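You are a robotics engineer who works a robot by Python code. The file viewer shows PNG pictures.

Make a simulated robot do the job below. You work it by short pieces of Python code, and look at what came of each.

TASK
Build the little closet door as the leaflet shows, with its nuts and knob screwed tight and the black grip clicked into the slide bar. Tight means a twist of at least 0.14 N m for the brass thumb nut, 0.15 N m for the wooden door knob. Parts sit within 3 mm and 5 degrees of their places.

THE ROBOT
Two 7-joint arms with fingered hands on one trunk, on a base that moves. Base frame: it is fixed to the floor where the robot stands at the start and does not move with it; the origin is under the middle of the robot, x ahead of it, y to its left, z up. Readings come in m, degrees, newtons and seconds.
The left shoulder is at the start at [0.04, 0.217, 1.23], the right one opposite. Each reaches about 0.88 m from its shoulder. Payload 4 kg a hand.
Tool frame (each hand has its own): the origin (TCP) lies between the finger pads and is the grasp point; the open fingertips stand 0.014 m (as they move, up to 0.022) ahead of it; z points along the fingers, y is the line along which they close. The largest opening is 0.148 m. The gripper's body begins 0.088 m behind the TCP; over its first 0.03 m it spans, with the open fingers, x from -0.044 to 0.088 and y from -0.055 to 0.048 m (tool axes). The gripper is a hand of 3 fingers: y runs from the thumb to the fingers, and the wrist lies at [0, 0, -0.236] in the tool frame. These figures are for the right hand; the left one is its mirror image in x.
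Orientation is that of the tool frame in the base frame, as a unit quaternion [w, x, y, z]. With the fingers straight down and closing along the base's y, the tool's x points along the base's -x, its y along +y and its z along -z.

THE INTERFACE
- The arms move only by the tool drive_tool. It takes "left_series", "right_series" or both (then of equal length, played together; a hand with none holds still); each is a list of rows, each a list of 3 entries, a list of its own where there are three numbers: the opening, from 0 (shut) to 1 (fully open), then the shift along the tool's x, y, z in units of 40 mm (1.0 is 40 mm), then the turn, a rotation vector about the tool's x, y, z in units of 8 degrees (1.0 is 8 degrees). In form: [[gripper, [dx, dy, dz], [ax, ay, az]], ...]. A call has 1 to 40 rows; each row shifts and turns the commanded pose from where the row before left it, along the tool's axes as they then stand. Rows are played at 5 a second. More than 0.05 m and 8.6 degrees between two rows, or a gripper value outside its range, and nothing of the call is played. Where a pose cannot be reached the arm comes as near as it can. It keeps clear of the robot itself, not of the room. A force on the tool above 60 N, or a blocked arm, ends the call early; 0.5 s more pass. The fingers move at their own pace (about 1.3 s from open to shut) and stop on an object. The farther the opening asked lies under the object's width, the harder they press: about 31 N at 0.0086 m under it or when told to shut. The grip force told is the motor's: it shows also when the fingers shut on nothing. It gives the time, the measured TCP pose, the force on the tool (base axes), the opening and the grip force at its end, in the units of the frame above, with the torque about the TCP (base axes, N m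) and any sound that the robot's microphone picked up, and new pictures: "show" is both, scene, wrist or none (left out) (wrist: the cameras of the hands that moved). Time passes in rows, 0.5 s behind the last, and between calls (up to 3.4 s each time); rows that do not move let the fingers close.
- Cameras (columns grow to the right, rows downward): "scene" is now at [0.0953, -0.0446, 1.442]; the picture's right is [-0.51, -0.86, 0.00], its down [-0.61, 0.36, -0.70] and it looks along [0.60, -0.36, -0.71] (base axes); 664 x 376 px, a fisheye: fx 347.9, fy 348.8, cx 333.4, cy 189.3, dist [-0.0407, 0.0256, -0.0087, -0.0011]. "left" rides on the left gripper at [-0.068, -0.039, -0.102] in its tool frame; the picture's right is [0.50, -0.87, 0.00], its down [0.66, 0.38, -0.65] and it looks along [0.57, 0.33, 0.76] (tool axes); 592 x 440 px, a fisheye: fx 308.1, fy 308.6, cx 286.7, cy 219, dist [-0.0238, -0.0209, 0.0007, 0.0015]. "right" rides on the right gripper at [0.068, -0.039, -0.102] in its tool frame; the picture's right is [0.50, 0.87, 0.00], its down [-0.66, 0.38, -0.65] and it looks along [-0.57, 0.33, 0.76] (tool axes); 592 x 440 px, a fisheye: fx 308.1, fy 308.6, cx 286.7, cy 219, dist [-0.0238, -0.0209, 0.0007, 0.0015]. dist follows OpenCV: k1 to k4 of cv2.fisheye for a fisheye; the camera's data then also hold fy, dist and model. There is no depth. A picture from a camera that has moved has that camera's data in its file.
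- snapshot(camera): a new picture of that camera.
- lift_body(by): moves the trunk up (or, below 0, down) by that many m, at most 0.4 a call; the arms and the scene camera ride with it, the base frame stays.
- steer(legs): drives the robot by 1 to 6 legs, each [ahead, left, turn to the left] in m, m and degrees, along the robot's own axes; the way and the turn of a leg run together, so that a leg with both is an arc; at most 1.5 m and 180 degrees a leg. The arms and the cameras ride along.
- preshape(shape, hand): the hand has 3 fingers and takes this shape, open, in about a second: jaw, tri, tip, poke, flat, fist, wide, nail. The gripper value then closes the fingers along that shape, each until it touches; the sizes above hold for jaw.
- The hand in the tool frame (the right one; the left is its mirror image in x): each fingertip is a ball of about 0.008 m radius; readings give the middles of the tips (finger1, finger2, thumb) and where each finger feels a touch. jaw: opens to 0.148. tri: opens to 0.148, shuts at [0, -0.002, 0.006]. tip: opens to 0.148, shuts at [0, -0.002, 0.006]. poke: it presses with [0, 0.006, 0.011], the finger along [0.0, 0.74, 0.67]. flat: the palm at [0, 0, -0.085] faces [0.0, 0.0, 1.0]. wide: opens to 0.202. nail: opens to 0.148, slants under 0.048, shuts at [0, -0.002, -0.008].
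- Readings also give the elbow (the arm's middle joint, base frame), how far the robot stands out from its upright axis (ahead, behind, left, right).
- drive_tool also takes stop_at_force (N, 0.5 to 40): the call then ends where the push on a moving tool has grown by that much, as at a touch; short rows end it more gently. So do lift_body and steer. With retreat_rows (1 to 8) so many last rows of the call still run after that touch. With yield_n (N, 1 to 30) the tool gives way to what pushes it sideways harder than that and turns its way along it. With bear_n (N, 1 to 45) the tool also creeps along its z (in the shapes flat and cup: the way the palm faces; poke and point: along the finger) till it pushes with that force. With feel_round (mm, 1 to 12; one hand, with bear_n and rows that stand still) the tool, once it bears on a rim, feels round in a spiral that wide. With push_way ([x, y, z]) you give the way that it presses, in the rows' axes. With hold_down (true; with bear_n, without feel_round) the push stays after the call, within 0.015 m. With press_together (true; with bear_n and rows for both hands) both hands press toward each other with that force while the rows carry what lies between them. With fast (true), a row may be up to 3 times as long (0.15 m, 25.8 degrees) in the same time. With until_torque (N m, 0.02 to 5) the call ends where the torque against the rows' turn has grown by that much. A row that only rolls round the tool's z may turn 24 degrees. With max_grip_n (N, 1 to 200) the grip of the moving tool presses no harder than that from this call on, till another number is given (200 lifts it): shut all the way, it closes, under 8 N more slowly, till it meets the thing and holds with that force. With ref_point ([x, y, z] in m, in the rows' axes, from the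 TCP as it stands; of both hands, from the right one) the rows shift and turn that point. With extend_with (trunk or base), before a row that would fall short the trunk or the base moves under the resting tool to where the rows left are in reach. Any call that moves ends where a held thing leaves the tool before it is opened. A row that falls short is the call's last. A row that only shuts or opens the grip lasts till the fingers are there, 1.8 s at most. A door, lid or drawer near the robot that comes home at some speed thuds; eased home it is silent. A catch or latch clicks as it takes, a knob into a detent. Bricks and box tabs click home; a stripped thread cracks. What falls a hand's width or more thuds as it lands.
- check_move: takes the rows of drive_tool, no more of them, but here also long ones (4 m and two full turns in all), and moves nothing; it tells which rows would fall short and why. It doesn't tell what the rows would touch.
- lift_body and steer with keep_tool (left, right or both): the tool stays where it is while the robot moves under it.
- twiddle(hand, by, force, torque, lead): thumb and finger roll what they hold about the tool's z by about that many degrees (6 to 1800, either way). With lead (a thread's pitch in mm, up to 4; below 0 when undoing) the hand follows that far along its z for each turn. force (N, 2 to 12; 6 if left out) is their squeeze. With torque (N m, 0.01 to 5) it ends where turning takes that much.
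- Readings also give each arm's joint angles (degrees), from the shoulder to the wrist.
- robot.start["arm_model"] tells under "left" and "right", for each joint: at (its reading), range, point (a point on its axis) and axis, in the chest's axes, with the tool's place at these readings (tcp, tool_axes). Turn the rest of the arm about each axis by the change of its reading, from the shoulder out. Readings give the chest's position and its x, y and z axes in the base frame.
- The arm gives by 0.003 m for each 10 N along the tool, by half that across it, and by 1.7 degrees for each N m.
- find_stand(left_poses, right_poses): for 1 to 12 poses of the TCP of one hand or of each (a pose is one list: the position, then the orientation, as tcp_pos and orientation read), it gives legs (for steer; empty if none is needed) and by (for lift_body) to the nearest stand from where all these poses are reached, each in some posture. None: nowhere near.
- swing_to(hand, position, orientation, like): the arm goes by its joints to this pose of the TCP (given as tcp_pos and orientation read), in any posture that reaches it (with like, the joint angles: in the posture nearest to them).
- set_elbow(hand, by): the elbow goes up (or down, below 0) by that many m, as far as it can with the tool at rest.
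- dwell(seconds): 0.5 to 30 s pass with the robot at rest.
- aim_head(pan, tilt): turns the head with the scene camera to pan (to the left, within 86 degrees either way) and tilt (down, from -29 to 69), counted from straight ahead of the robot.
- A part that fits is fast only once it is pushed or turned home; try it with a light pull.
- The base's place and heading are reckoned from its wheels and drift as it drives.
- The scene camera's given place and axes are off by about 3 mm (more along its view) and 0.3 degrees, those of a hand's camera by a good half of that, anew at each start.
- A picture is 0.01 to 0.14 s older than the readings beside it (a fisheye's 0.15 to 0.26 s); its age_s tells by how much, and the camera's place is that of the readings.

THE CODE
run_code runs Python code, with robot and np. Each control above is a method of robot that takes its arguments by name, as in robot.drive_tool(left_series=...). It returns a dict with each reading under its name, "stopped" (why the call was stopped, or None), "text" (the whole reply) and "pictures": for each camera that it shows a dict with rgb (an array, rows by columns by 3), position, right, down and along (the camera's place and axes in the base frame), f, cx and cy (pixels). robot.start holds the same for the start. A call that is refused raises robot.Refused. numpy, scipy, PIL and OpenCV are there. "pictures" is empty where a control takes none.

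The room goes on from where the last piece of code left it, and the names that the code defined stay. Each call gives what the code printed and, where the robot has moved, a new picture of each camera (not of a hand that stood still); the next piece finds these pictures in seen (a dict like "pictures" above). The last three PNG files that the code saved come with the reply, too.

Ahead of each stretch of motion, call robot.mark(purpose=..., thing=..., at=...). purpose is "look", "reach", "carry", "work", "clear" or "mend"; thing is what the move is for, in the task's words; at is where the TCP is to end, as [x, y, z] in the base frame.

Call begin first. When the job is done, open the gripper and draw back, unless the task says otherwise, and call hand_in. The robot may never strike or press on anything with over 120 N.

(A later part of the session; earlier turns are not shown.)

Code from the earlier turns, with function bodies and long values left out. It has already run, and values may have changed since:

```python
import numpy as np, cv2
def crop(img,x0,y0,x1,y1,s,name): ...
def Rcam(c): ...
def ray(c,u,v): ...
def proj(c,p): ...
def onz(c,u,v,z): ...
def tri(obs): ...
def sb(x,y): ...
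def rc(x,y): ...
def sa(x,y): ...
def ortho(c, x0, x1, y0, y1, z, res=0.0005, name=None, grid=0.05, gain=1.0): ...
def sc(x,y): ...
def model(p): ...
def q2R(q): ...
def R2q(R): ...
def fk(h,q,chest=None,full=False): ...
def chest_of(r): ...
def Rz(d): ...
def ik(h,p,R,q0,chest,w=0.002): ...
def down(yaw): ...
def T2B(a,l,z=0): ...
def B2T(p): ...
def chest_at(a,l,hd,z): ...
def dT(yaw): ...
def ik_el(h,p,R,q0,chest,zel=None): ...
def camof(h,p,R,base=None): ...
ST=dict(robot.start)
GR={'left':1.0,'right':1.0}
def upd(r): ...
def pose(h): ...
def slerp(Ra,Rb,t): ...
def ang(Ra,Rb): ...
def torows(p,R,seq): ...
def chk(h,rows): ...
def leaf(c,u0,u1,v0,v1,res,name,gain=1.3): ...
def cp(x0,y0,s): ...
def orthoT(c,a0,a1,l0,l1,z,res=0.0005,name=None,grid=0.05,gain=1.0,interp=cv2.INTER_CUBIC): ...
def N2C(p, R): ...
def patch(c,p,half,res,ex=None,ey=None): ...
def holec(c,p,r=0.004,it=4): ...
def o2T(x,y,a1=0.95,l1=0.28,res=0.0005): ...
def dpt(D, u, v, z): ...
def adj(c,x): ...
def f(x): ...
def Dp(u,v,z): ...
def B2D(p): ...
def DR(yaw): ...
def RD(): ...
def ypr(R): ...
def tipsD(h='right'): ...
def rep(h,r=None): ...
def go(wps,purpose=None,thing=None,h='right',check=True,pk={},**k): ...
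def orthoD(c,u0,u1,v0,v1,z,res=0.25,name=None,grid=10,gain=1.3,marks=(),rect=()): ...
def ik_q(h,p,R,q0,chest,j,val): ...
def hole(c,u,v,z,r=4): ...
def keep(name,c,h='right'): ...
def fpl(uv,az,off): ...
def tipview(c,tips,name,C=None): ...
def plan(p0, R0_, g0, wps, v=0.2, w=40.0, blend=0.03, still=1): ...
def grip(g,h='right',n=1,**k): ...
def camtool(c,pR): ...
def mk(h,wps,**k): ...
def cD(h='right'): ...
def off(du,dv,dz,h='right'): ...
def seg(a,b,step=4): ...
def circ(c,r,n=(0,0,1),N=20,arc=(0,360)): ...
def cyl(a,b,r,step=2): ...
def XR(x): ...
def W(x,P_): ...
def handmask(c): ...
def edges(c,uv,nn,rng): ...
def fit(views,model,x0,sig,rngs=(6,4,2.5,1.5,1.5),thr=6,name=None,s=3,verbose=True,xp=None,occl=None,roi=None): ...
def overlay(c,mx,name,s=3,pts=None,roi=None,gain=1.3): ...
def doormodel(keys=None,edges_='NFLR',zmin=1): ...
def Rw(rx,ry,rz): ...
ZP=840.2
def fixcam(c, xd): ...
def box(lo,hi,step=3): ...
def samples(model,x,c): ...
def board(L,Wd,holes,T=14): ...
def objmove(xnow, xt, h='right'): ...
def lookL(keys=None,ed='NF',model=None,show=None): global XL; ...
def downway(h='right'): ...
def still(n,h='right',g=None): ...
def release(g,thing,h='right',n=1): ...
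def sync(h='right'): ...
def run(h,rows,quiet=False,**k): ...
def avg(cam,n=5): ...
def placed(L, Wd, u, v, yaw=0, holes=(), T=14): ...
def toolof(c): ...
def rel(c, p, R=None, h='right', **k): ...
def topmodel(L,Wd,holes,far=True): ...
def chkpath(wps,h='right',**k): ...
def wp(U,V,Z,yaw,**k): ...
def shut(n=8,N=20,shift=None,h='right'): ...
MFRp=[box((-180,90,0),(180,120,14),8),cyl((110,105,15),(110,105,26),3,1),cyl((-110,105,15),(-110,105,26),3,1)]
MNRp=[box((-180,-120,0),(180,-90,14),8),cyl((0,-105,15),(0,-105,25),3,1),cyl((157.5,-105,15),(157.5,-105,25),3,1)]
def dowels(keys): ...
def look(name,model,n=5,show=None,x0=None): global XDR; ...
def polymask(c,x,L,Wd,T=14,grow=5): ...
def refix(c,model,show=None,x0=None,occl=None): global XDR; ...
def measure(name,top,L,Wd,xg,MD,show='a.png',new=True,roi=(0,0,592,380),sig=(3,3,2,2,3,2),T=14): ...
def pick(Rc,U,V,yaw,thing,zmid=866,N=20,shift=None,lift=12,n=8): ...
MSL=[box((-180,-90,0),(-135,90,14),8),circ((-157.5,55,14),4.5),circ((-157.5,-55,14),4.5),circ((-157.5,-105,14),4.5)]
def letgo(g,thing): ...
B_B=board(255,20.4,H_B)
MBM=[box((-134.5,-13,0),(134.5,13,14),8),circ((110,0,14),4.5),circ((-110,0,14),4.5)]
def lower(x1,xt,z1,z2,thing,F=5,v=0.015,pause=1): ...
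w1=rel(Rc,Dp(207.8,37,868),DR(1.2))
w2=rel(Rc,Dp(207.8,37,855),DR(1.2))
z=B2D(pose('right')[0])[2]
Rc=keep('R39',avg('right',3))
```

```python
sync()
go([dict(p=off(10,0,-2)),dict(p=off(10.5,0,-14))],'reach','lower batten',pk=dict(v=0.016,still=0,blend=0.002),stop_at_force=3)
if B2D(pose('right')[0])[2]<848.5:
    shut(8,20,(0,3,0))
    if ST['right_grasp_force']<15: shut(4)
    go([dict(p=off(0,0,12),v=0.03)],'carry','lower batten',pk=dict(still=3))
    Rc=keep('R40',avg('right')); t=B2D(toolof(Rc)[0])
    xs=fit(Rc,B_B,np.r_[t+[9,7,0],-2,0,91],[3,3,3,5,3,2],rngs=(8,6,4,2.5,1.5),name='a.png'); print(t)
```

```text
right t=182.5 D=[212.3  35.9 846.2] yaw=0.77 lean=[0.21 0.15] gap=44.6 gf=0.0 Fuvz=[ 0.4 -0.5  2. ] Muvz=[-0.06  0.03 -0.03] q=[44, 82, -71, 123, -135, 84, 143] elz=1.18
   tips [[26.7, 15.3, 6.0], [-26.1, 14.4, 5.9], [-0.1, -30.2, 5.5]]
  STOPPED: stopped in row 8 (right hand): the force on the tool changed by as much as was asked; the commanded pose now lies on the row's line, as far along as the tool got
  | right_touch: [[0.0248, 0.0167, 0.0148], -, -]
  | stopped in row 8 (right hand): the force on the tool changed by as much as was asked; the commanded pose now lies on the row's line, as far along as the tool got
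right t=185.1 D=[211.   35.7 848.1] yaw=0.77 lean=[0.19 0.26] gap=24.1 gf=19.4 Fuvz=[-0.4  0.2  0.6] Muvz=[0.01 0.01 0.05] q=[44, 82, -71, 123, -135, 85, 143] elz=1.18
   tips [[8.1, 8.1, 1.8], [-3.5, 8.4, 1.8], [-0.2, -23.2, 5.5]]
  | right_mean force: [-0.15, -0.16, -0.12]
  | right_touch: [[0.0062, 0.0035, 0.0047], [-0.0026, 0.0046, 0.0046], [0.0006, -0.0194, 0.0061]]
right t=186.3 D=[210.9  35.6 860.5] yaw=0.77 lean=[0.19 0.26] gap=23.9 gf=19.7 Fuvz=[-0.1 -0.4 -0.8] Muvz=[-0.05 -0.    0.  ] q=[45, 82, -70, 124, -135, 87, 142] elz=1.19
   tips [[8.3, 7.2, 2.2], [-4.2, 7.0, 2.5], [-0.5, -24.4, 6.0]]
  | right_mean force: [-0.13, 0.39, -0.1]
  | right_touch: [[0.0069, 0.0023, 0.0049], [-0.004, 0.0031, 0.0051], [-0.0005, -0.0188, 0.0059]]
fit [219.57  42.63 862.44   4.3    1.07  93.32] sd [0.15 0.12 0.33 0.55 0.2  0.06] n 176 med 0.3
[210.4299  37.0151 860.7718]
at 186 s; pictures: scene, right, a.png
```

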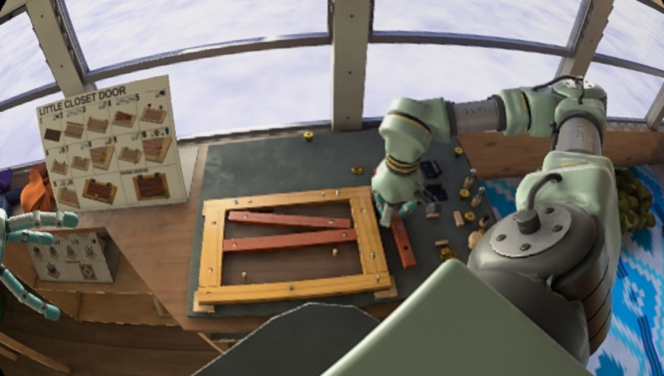

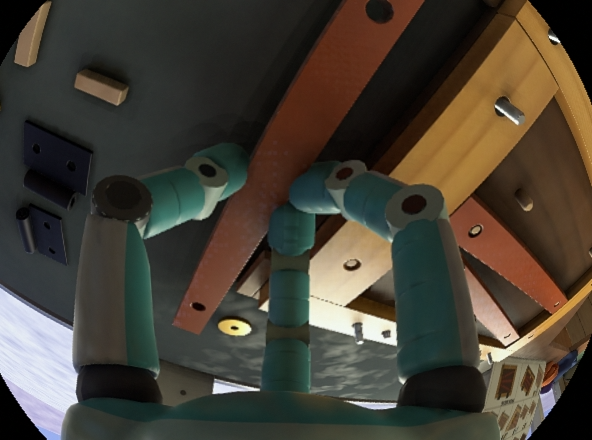

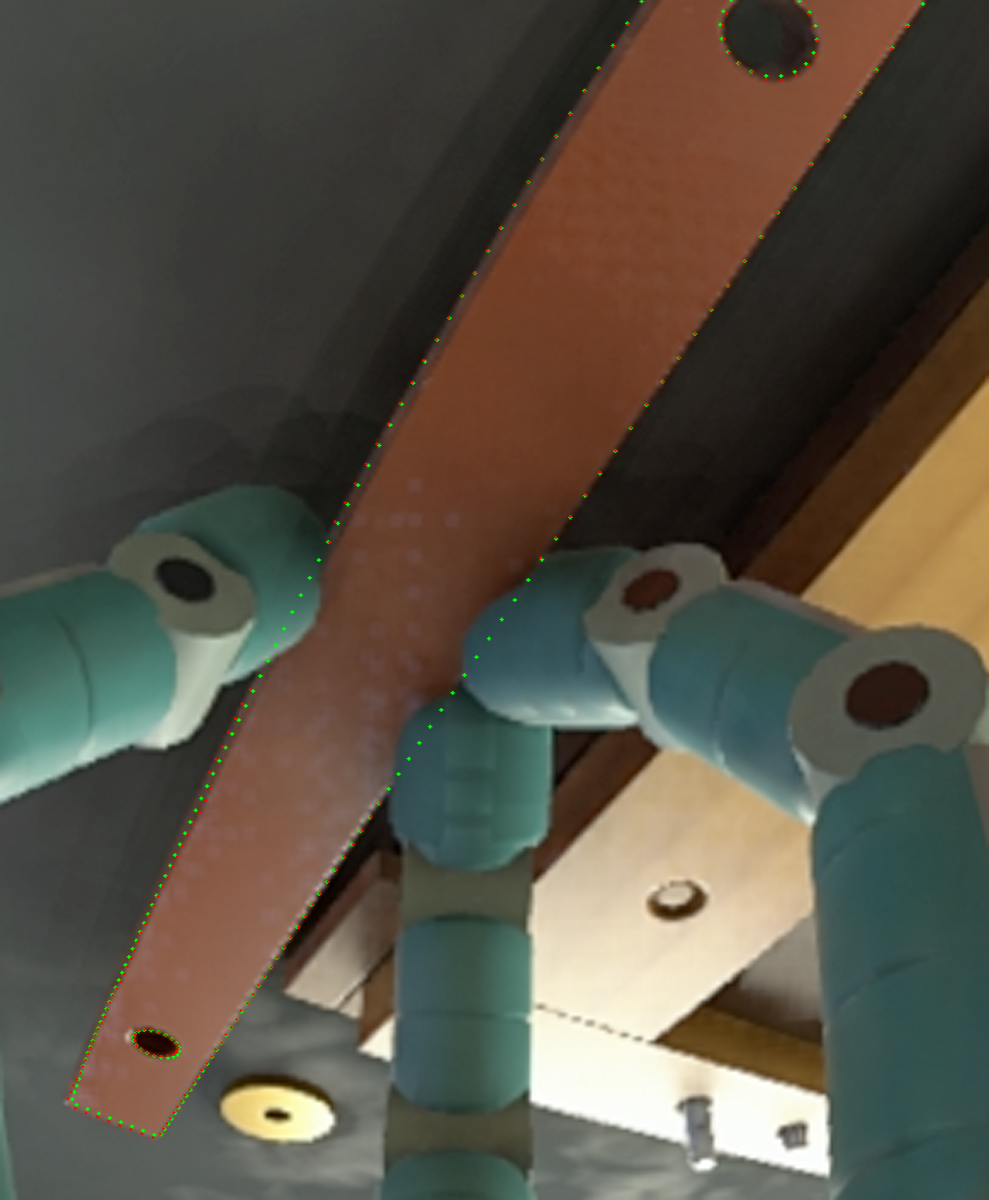

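```python
xn=xs.copy()
w0=objmove(xn,[212,38,899,0,0,96]); w1=objmove(xn,[3,-49,897,0,0,191]); w2=objmove(xn,[0,-50,872,0,0,191.02]); w0['v']=0.08; w2['v']=0.05
go([w0,w1,w2],'carry','lower batten',pk=dict(v=0.14,blend=0.015,still=5))
MD=MFRp+MNRp+MSL[1:]+[seg((-180,-90,14),(-180,90,14),6)]+MBM+[circ((88.3,32.8,14),4.5),circ((-88.3,67.2,14),4.5)]
x1,Rf=measure('R41',B_B,255,21,[0,-50,872,0,0,191],MD,sig=(3,3,2,3,3,2))
```

```text
right t=190.8 D=[  9.9 -60.3 867.5] yaw=98.69 lean=[-1.96  4.13] gap=24.4 gf=19.9 Fuvz=[-0.3 -0.7 -0.1] Muvz=[0.01 0.   0.04] q=[66, 48, -90, 134, -153, 108, 78] elz=1.12
   tips [[9.6, 7.7, 2.4], [-4.2, 7.0, 2.5], [-0.5, -24.4, 6.0]]
  | right_mean force: [0.4, 0.16, -0.15]
  | right_touch: [[0.0079, 0.002, 0.0053], [-0.004, 0.002, 0.0049], [0.0002, -0.0189, 0.0072]]
fit [  1.43   0.09 840.63   0.09  -0.11   0.06] sd [0.11 0.05 0.08 0.05 0.04 0.03] n 278 med 0.33
fit [  0.6  -52.12 871.11   4.93   0.89 192.51] sd [0.15 0.06 0.22 1.66 0.14 0.04] n 163 med 0.35
at 191 s; pictures: scene, right, a.png
```

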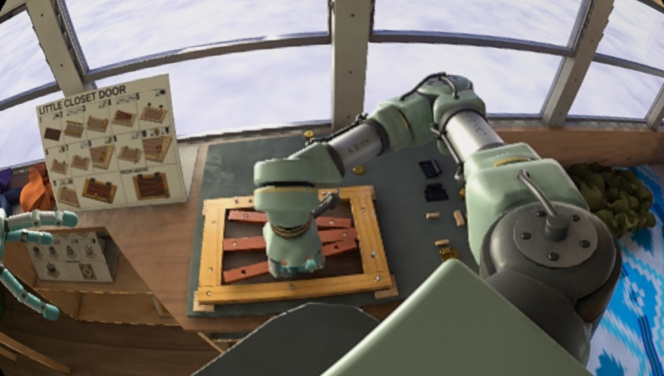

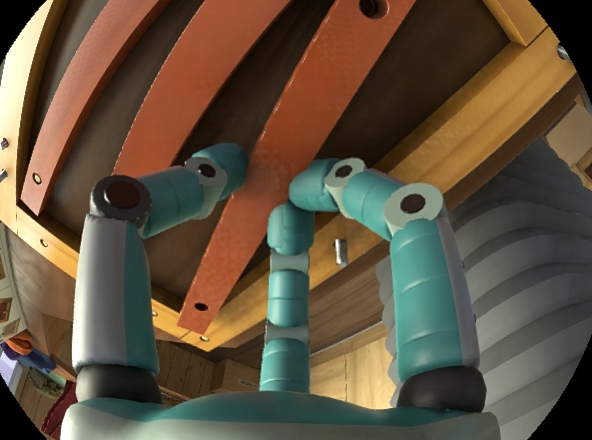

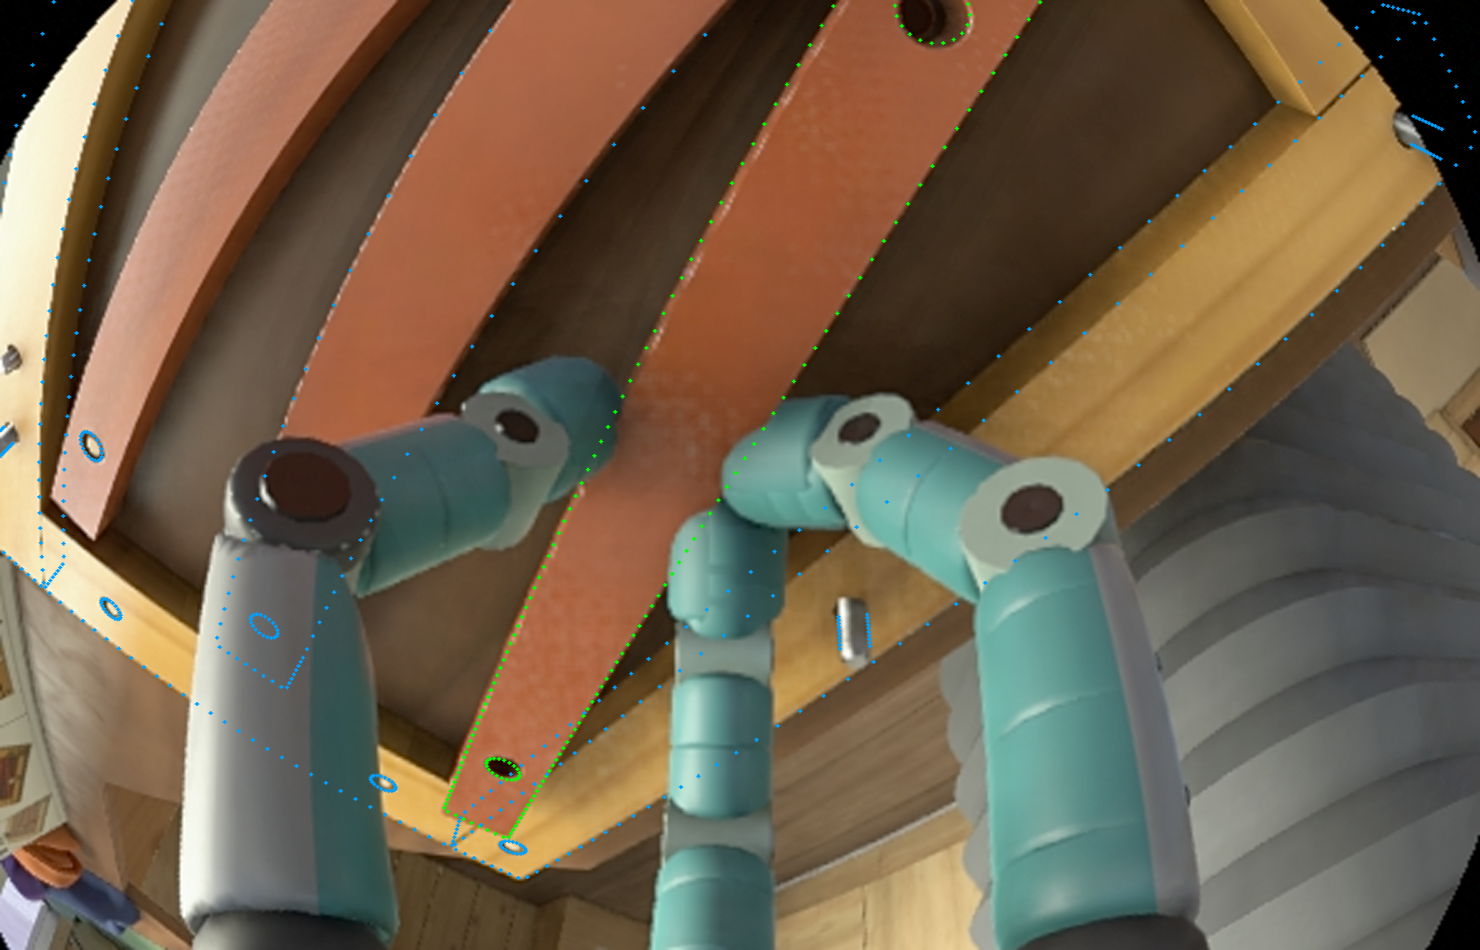

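```python
r=upd(robot.dwell(seconds=0.5))
x1,Rf=measure('R41',B_B,255,21,x1,MD,None,sig=(3,3,2,3,3,2))
MLD=MFRp+MNRp+MSL+MBM
Lf=lookL(model=MLD)
x2=fit([Lf],B_B,x1,[.5,.5,1,6,.3,.3],rngs=(3,2,1.5),name='a.png')
overlay(Rf,[([circ((-90,0,0),4.5),circ((-90,0,-14),4.5)],x1),([circ((88.3,-32.8,13),2.7)],[0,0,ZP,0,0,0])],'b.png',roi=(335,0,415,45))
```

```text
fit [  0.91  -0.   840.41   0.09  -0.09   0.03] sd [0.11 0.05 0.08 0.05 0.04 0.03] n 280 med 0.34
fit [  0.63 -52.15 870.96   5.39   0.98 192.43] sd [0.14 0.06 0.21 1.66 0.13 0.04] n 164 med 0.32
fit [  3.46  -1.45 838.65  -0.14  -0.07   0.23] sd [0.44 0.21 0.3  0.08 0.07 0.05] n 578 med 0.35
fit [  1.12 -53.45 871.32  -1.07   1.16 191.65] sd [0.46 0.25 0.44 1.03 0.19 0.1 ] n 214 med 0.32
at 191 s; pictures: scene, a.png, b.png
```

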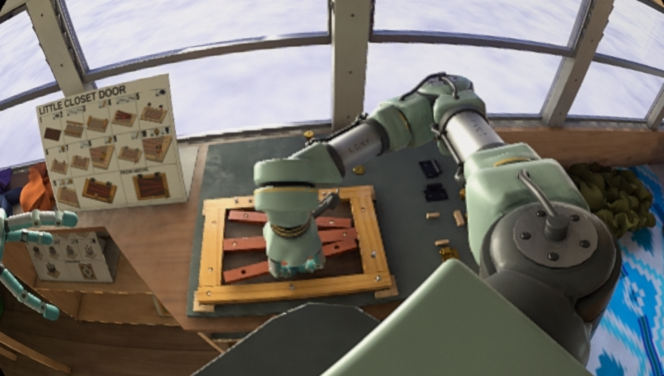

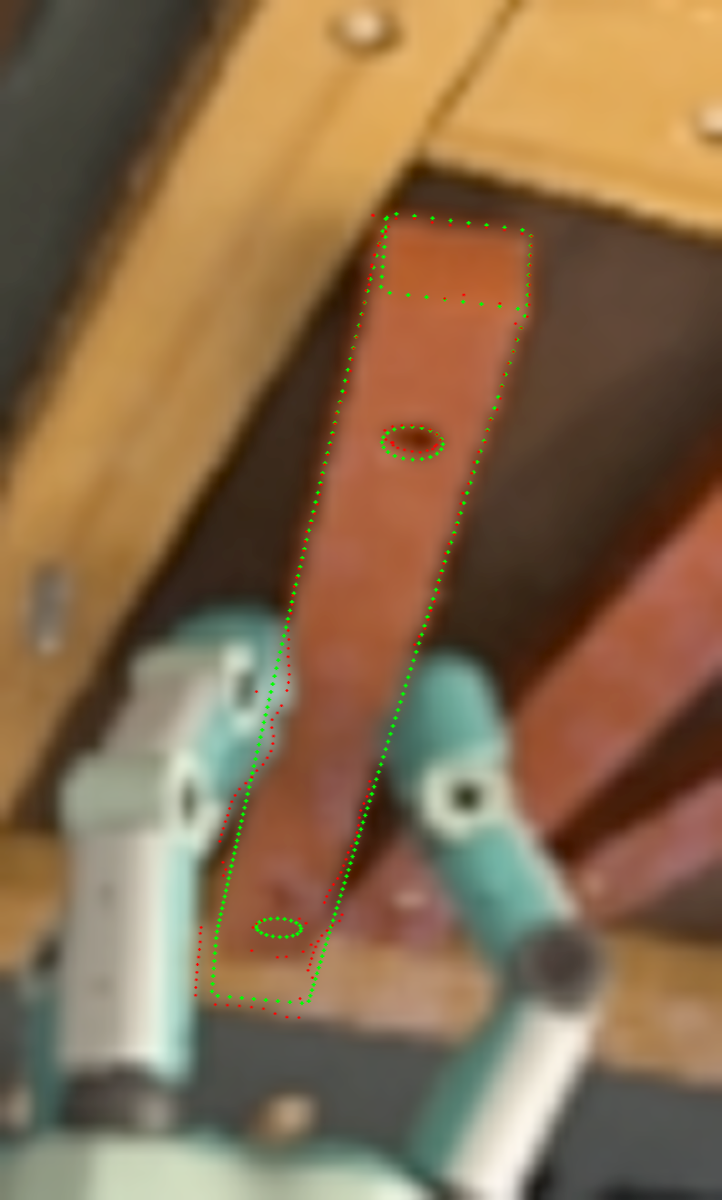

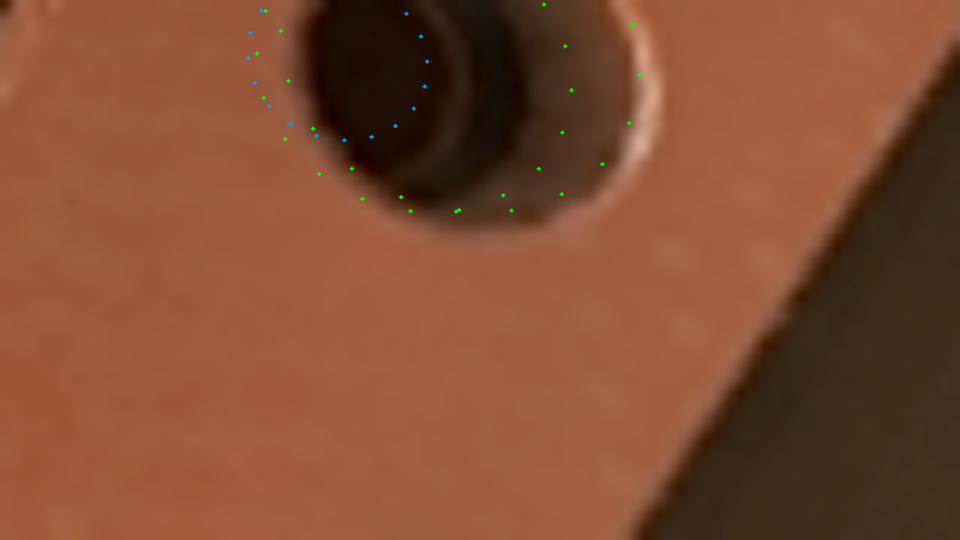

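```python
x1=fit([Rf],B_B,[0.6,-52.8,870,-1.5,0.5,192.3],[3,3,2,0.7,3,2],rngs=(3,2,1.5,1.5),name='a.png')
overlay(Rf,[([circ((-90,0,0),4.5),circ((-90,0,-14),4.5)],x1),([circ((88.3,-32.8,13),2.7)],[0,0,ZP,0,0,0])],'b.png',roi=(335,0,415,45))
```

```text
fit [  1.   -53.03 868.45  -2.14  -0.49 192.05] sd [0.11 0.09 0.27 0.4  0.16 0.04] n 174 med 0.21
at 191 s; pictures: a.png, b.png
```

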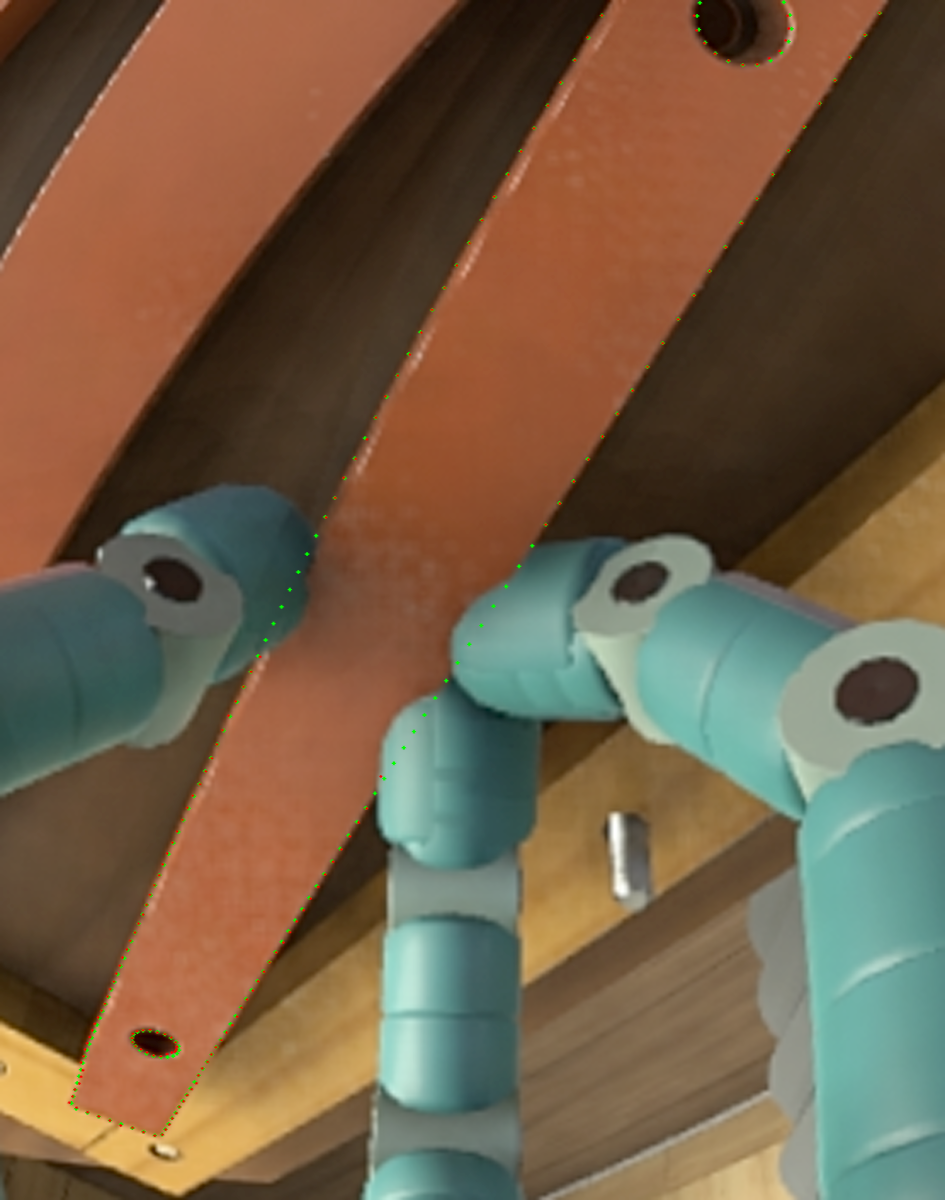

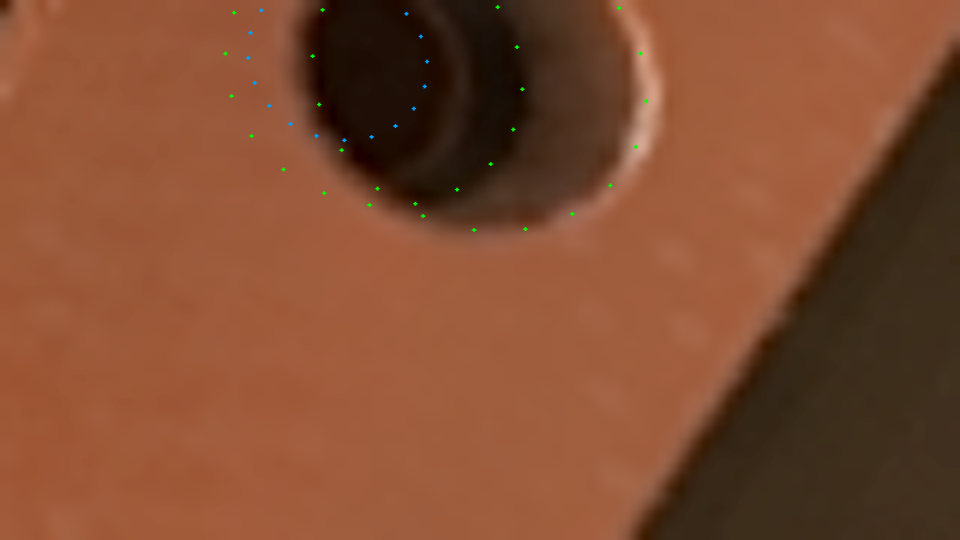

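```python
x1[3]=-1.6
r=lower(x1,[0,-50,0,0,0,191.02],870,851,'lower batten',pause=2)
crop(avg('right',3)['rgb'],100,0,500,380,3,'a.png')
```

```text
right t=194.8 D=[  7.1 -57.3 853.7] yaw=97.79 lean=[-1.07  3.17] gap=25.2 gf=20.2 Fuvz=[-1.  -0.1  1.7] Muvz=[ 0.02  0.02 -0.02] q=[64, 48, -90, 131, -153, 107, 77] elz=1.12
   tips [[9.6, 7.7, 2.4], [-4.2, 7.0, 2.5], [-0.5, -24.4, 6.0]]
  STOPPED: stopped in row 14 (right hand): the force on the tool changed by as much as was asked; the commanded pose now lies on the row's line, as far along as the tool got
  | right_touch: [[0.008, 0.0022, 0.0047], [-0.0043, 0.0021, 0.0045], [0.0001, -0.019, 0.0055]]
  | stopped in row 14 (right hand): the force on the tool changed by as much as was asked; the commanded pose now lies on the row's line, as far along as the tool got
at 195 s; pictures: scene, right, a.png
```

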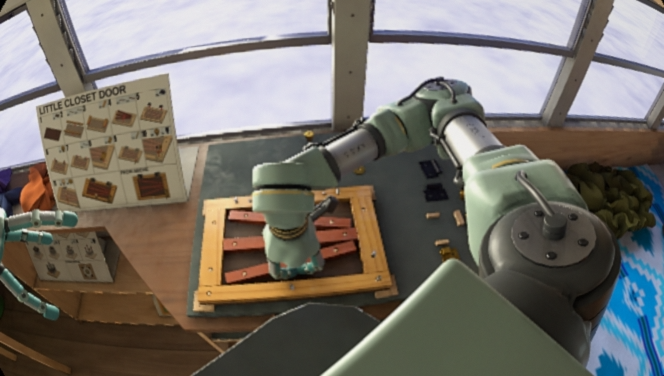

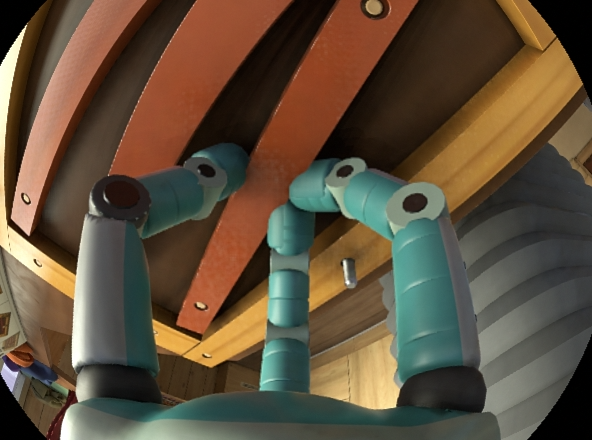

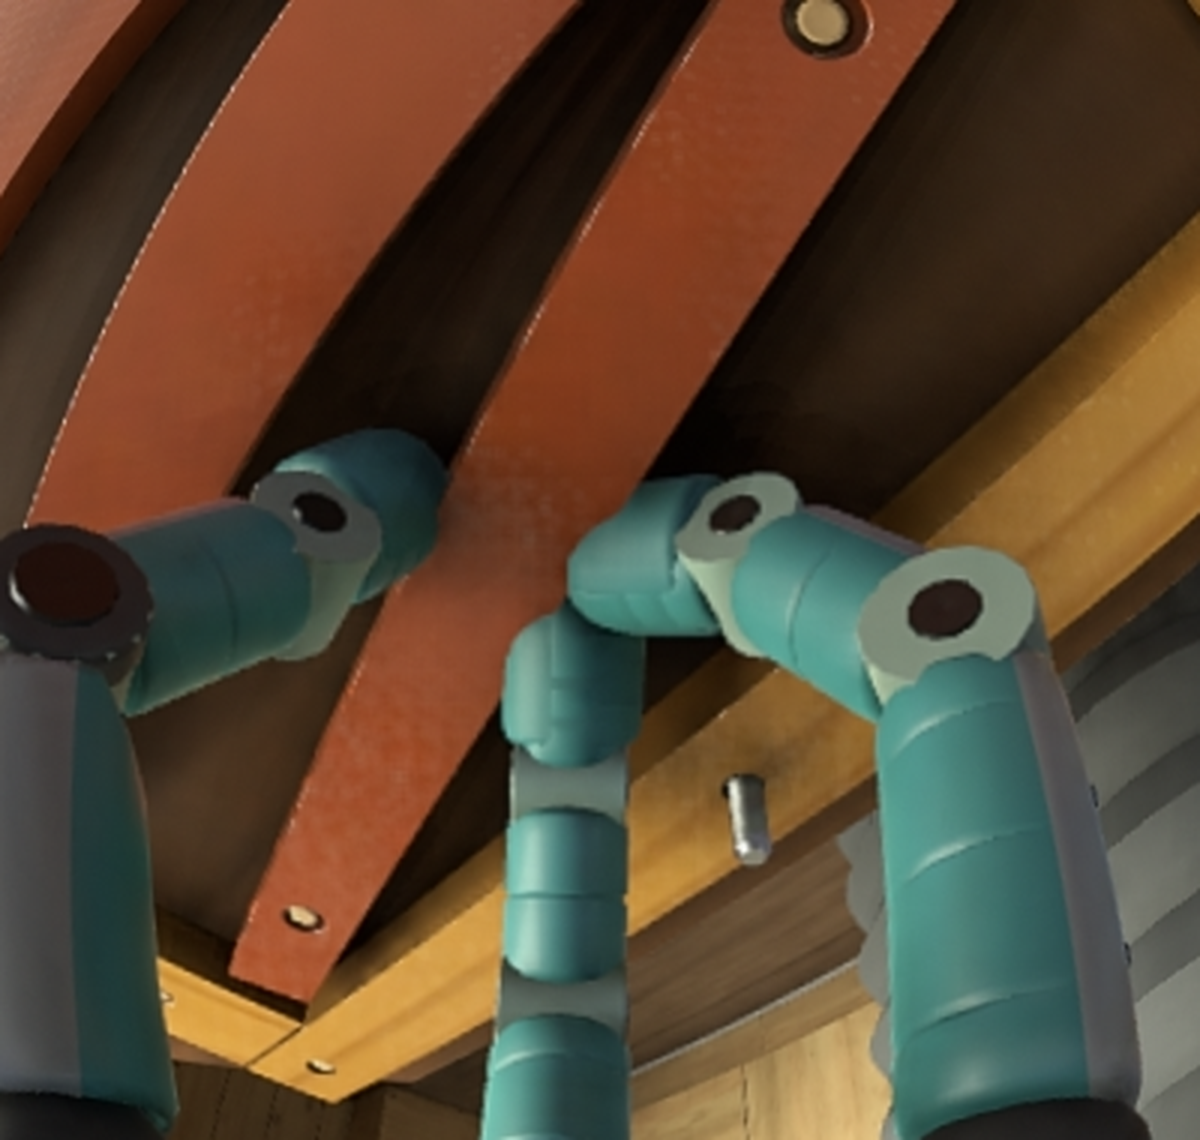

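```python
sync(); release(0.25,'lower batten')
go([dict(p=off(0,0,48),v=0.1),wp(320,85,935,90)],'reach','first hinge',pk=dict(v=0.22,blend=0.02,still=0))
r=upd(robot.preshape(shape='nail',hand='right')); GR['right']=1.0; rep('right',r)
go([wp(335,90,885,90,g=0.40)],'reach','first hinge',pk=dict(v=0.05,still=4))
Rc=keep('R42',avg('right'))
orthoD(Rc,270,450,0,220,835,0.18,'a.png',10,gain=2.2,marks=[(*t[:2],None,8) for t in tipsD()])
print(B2D(toolof(Rc)[0]))
```

```text
right t=199.1 D=[320.4  84.9 935.2] yaw=90.06 lean=[-0.32 -0.62] gap=36.3 gf=0.0 Fuvz=[-0.2 -0.4  0.6] Muvz=[ 0.    0.02 -0.02] q=[64, 98, -79, 113, -118, 89, 25] elz=1.25
   tips [[23.7, 12.8, 5.7], [-22.6, 13.0, 6.1], [0.6, -25.8, 5.3]]
right t=200.0 D=[320.8  84.8 935.3] yaw=89.81 lean=[-0.26 -0.53] gap=140.5 gf=0.1 Fuvz=[-0.   0.5  0.5] Muvz=[ 0.03  0.03 -0.01] q=[64, 98, -79, 113, -119, 89, 25] elz=1.25
   tips [[69.8, 41.2, 6.0], [-70.3, 41.0, 6.9], [0.1, -80.4, 6.9]]
right t=202.5 D=[335.8  91.9 884.5] yaw=89.90 lean=[ 0.27 -0.21] gap=58.6 gf=0.0 Fuvz=[0.6 0.3 0.7] Muvz=[ 0.02 -0.    0.  ] q=[60, 96, -85, 109, -118, 78, 27] elz=1.24
   tips [[31.9, 18.2, -2.3], [-31.7, 17.5, -2.3], [0.3, -37.0, -1.9]]
  | right_mean force: [-0.02, 0.14, 0.03]
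[335.3657  91.1735 885.334 ]
at 203 s; pictures: scene, right, a.png
```

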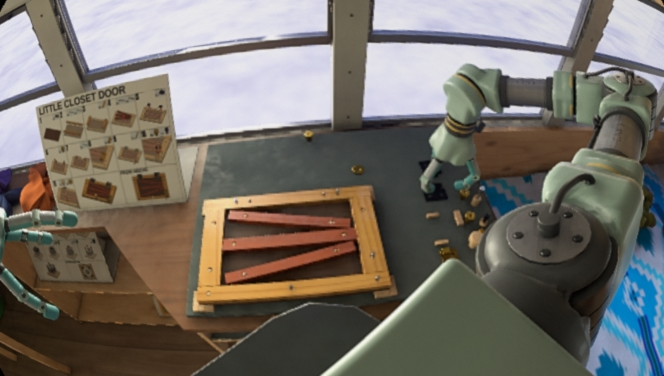

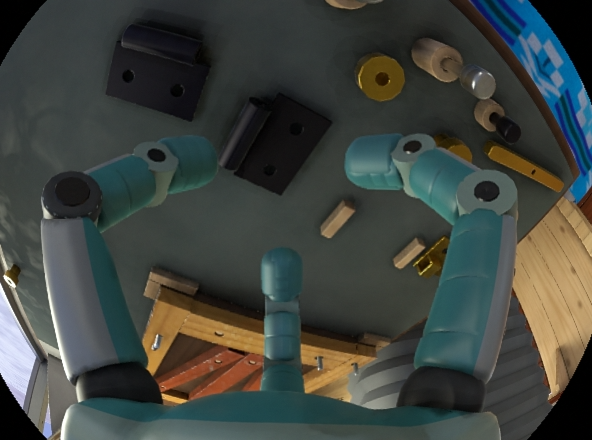

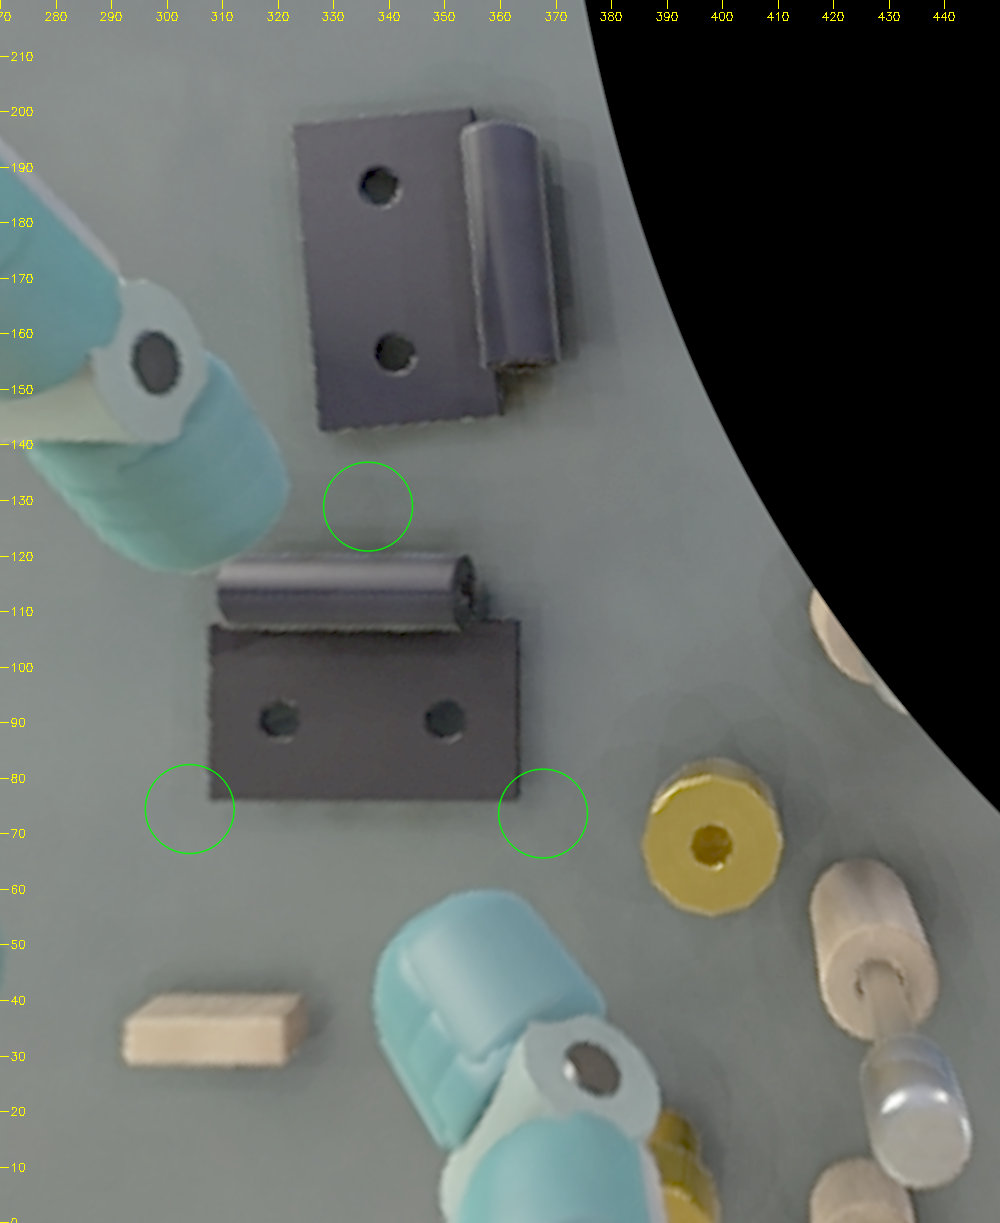

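```python
import inspect
rep('right')
```

```text
right t=202.5 D=[335.8  91.9 884.5] yaw=89.90 lean=[ 0.27 -0.21] gap=58.6 gf=0.0 Fuvz=[0.6 0.3 0.7] Muvz=[ 0.02 -0.    0.  ] q=[60, 96, -85, 109, -118, 78, 27] elz=1.24
   tips [[31.9, 18.2, -2.3], [-31.7, 17.5, -2.3], [0.3, -37.0, -1.9]]
at 203 s; pictures: none, as the robot has not moved
```

```python
from PIL import Image
cR=avg('right',4); cS=avg('scene',4); cL=avg('left',4)
Image.fromarray(np.clip(cR['rgb'],0,255).astype(np.uint8)).resize((1184,880),Image.LANCZOS).save('r.png')
Image.fromarray(np.clip(cS['rgb'],0,255).astype(np.uint8)).resize((1328,752),Image.LANCZOS).save('s.png')
Image.fromarray(np.clip(cL['rgb'],0,255).astype(np.uint8)).resize((1184,880),Image.LANCZOS).save('l.png')
```

```text
at 203 s; pictures: r.png, s.png, l.png
```

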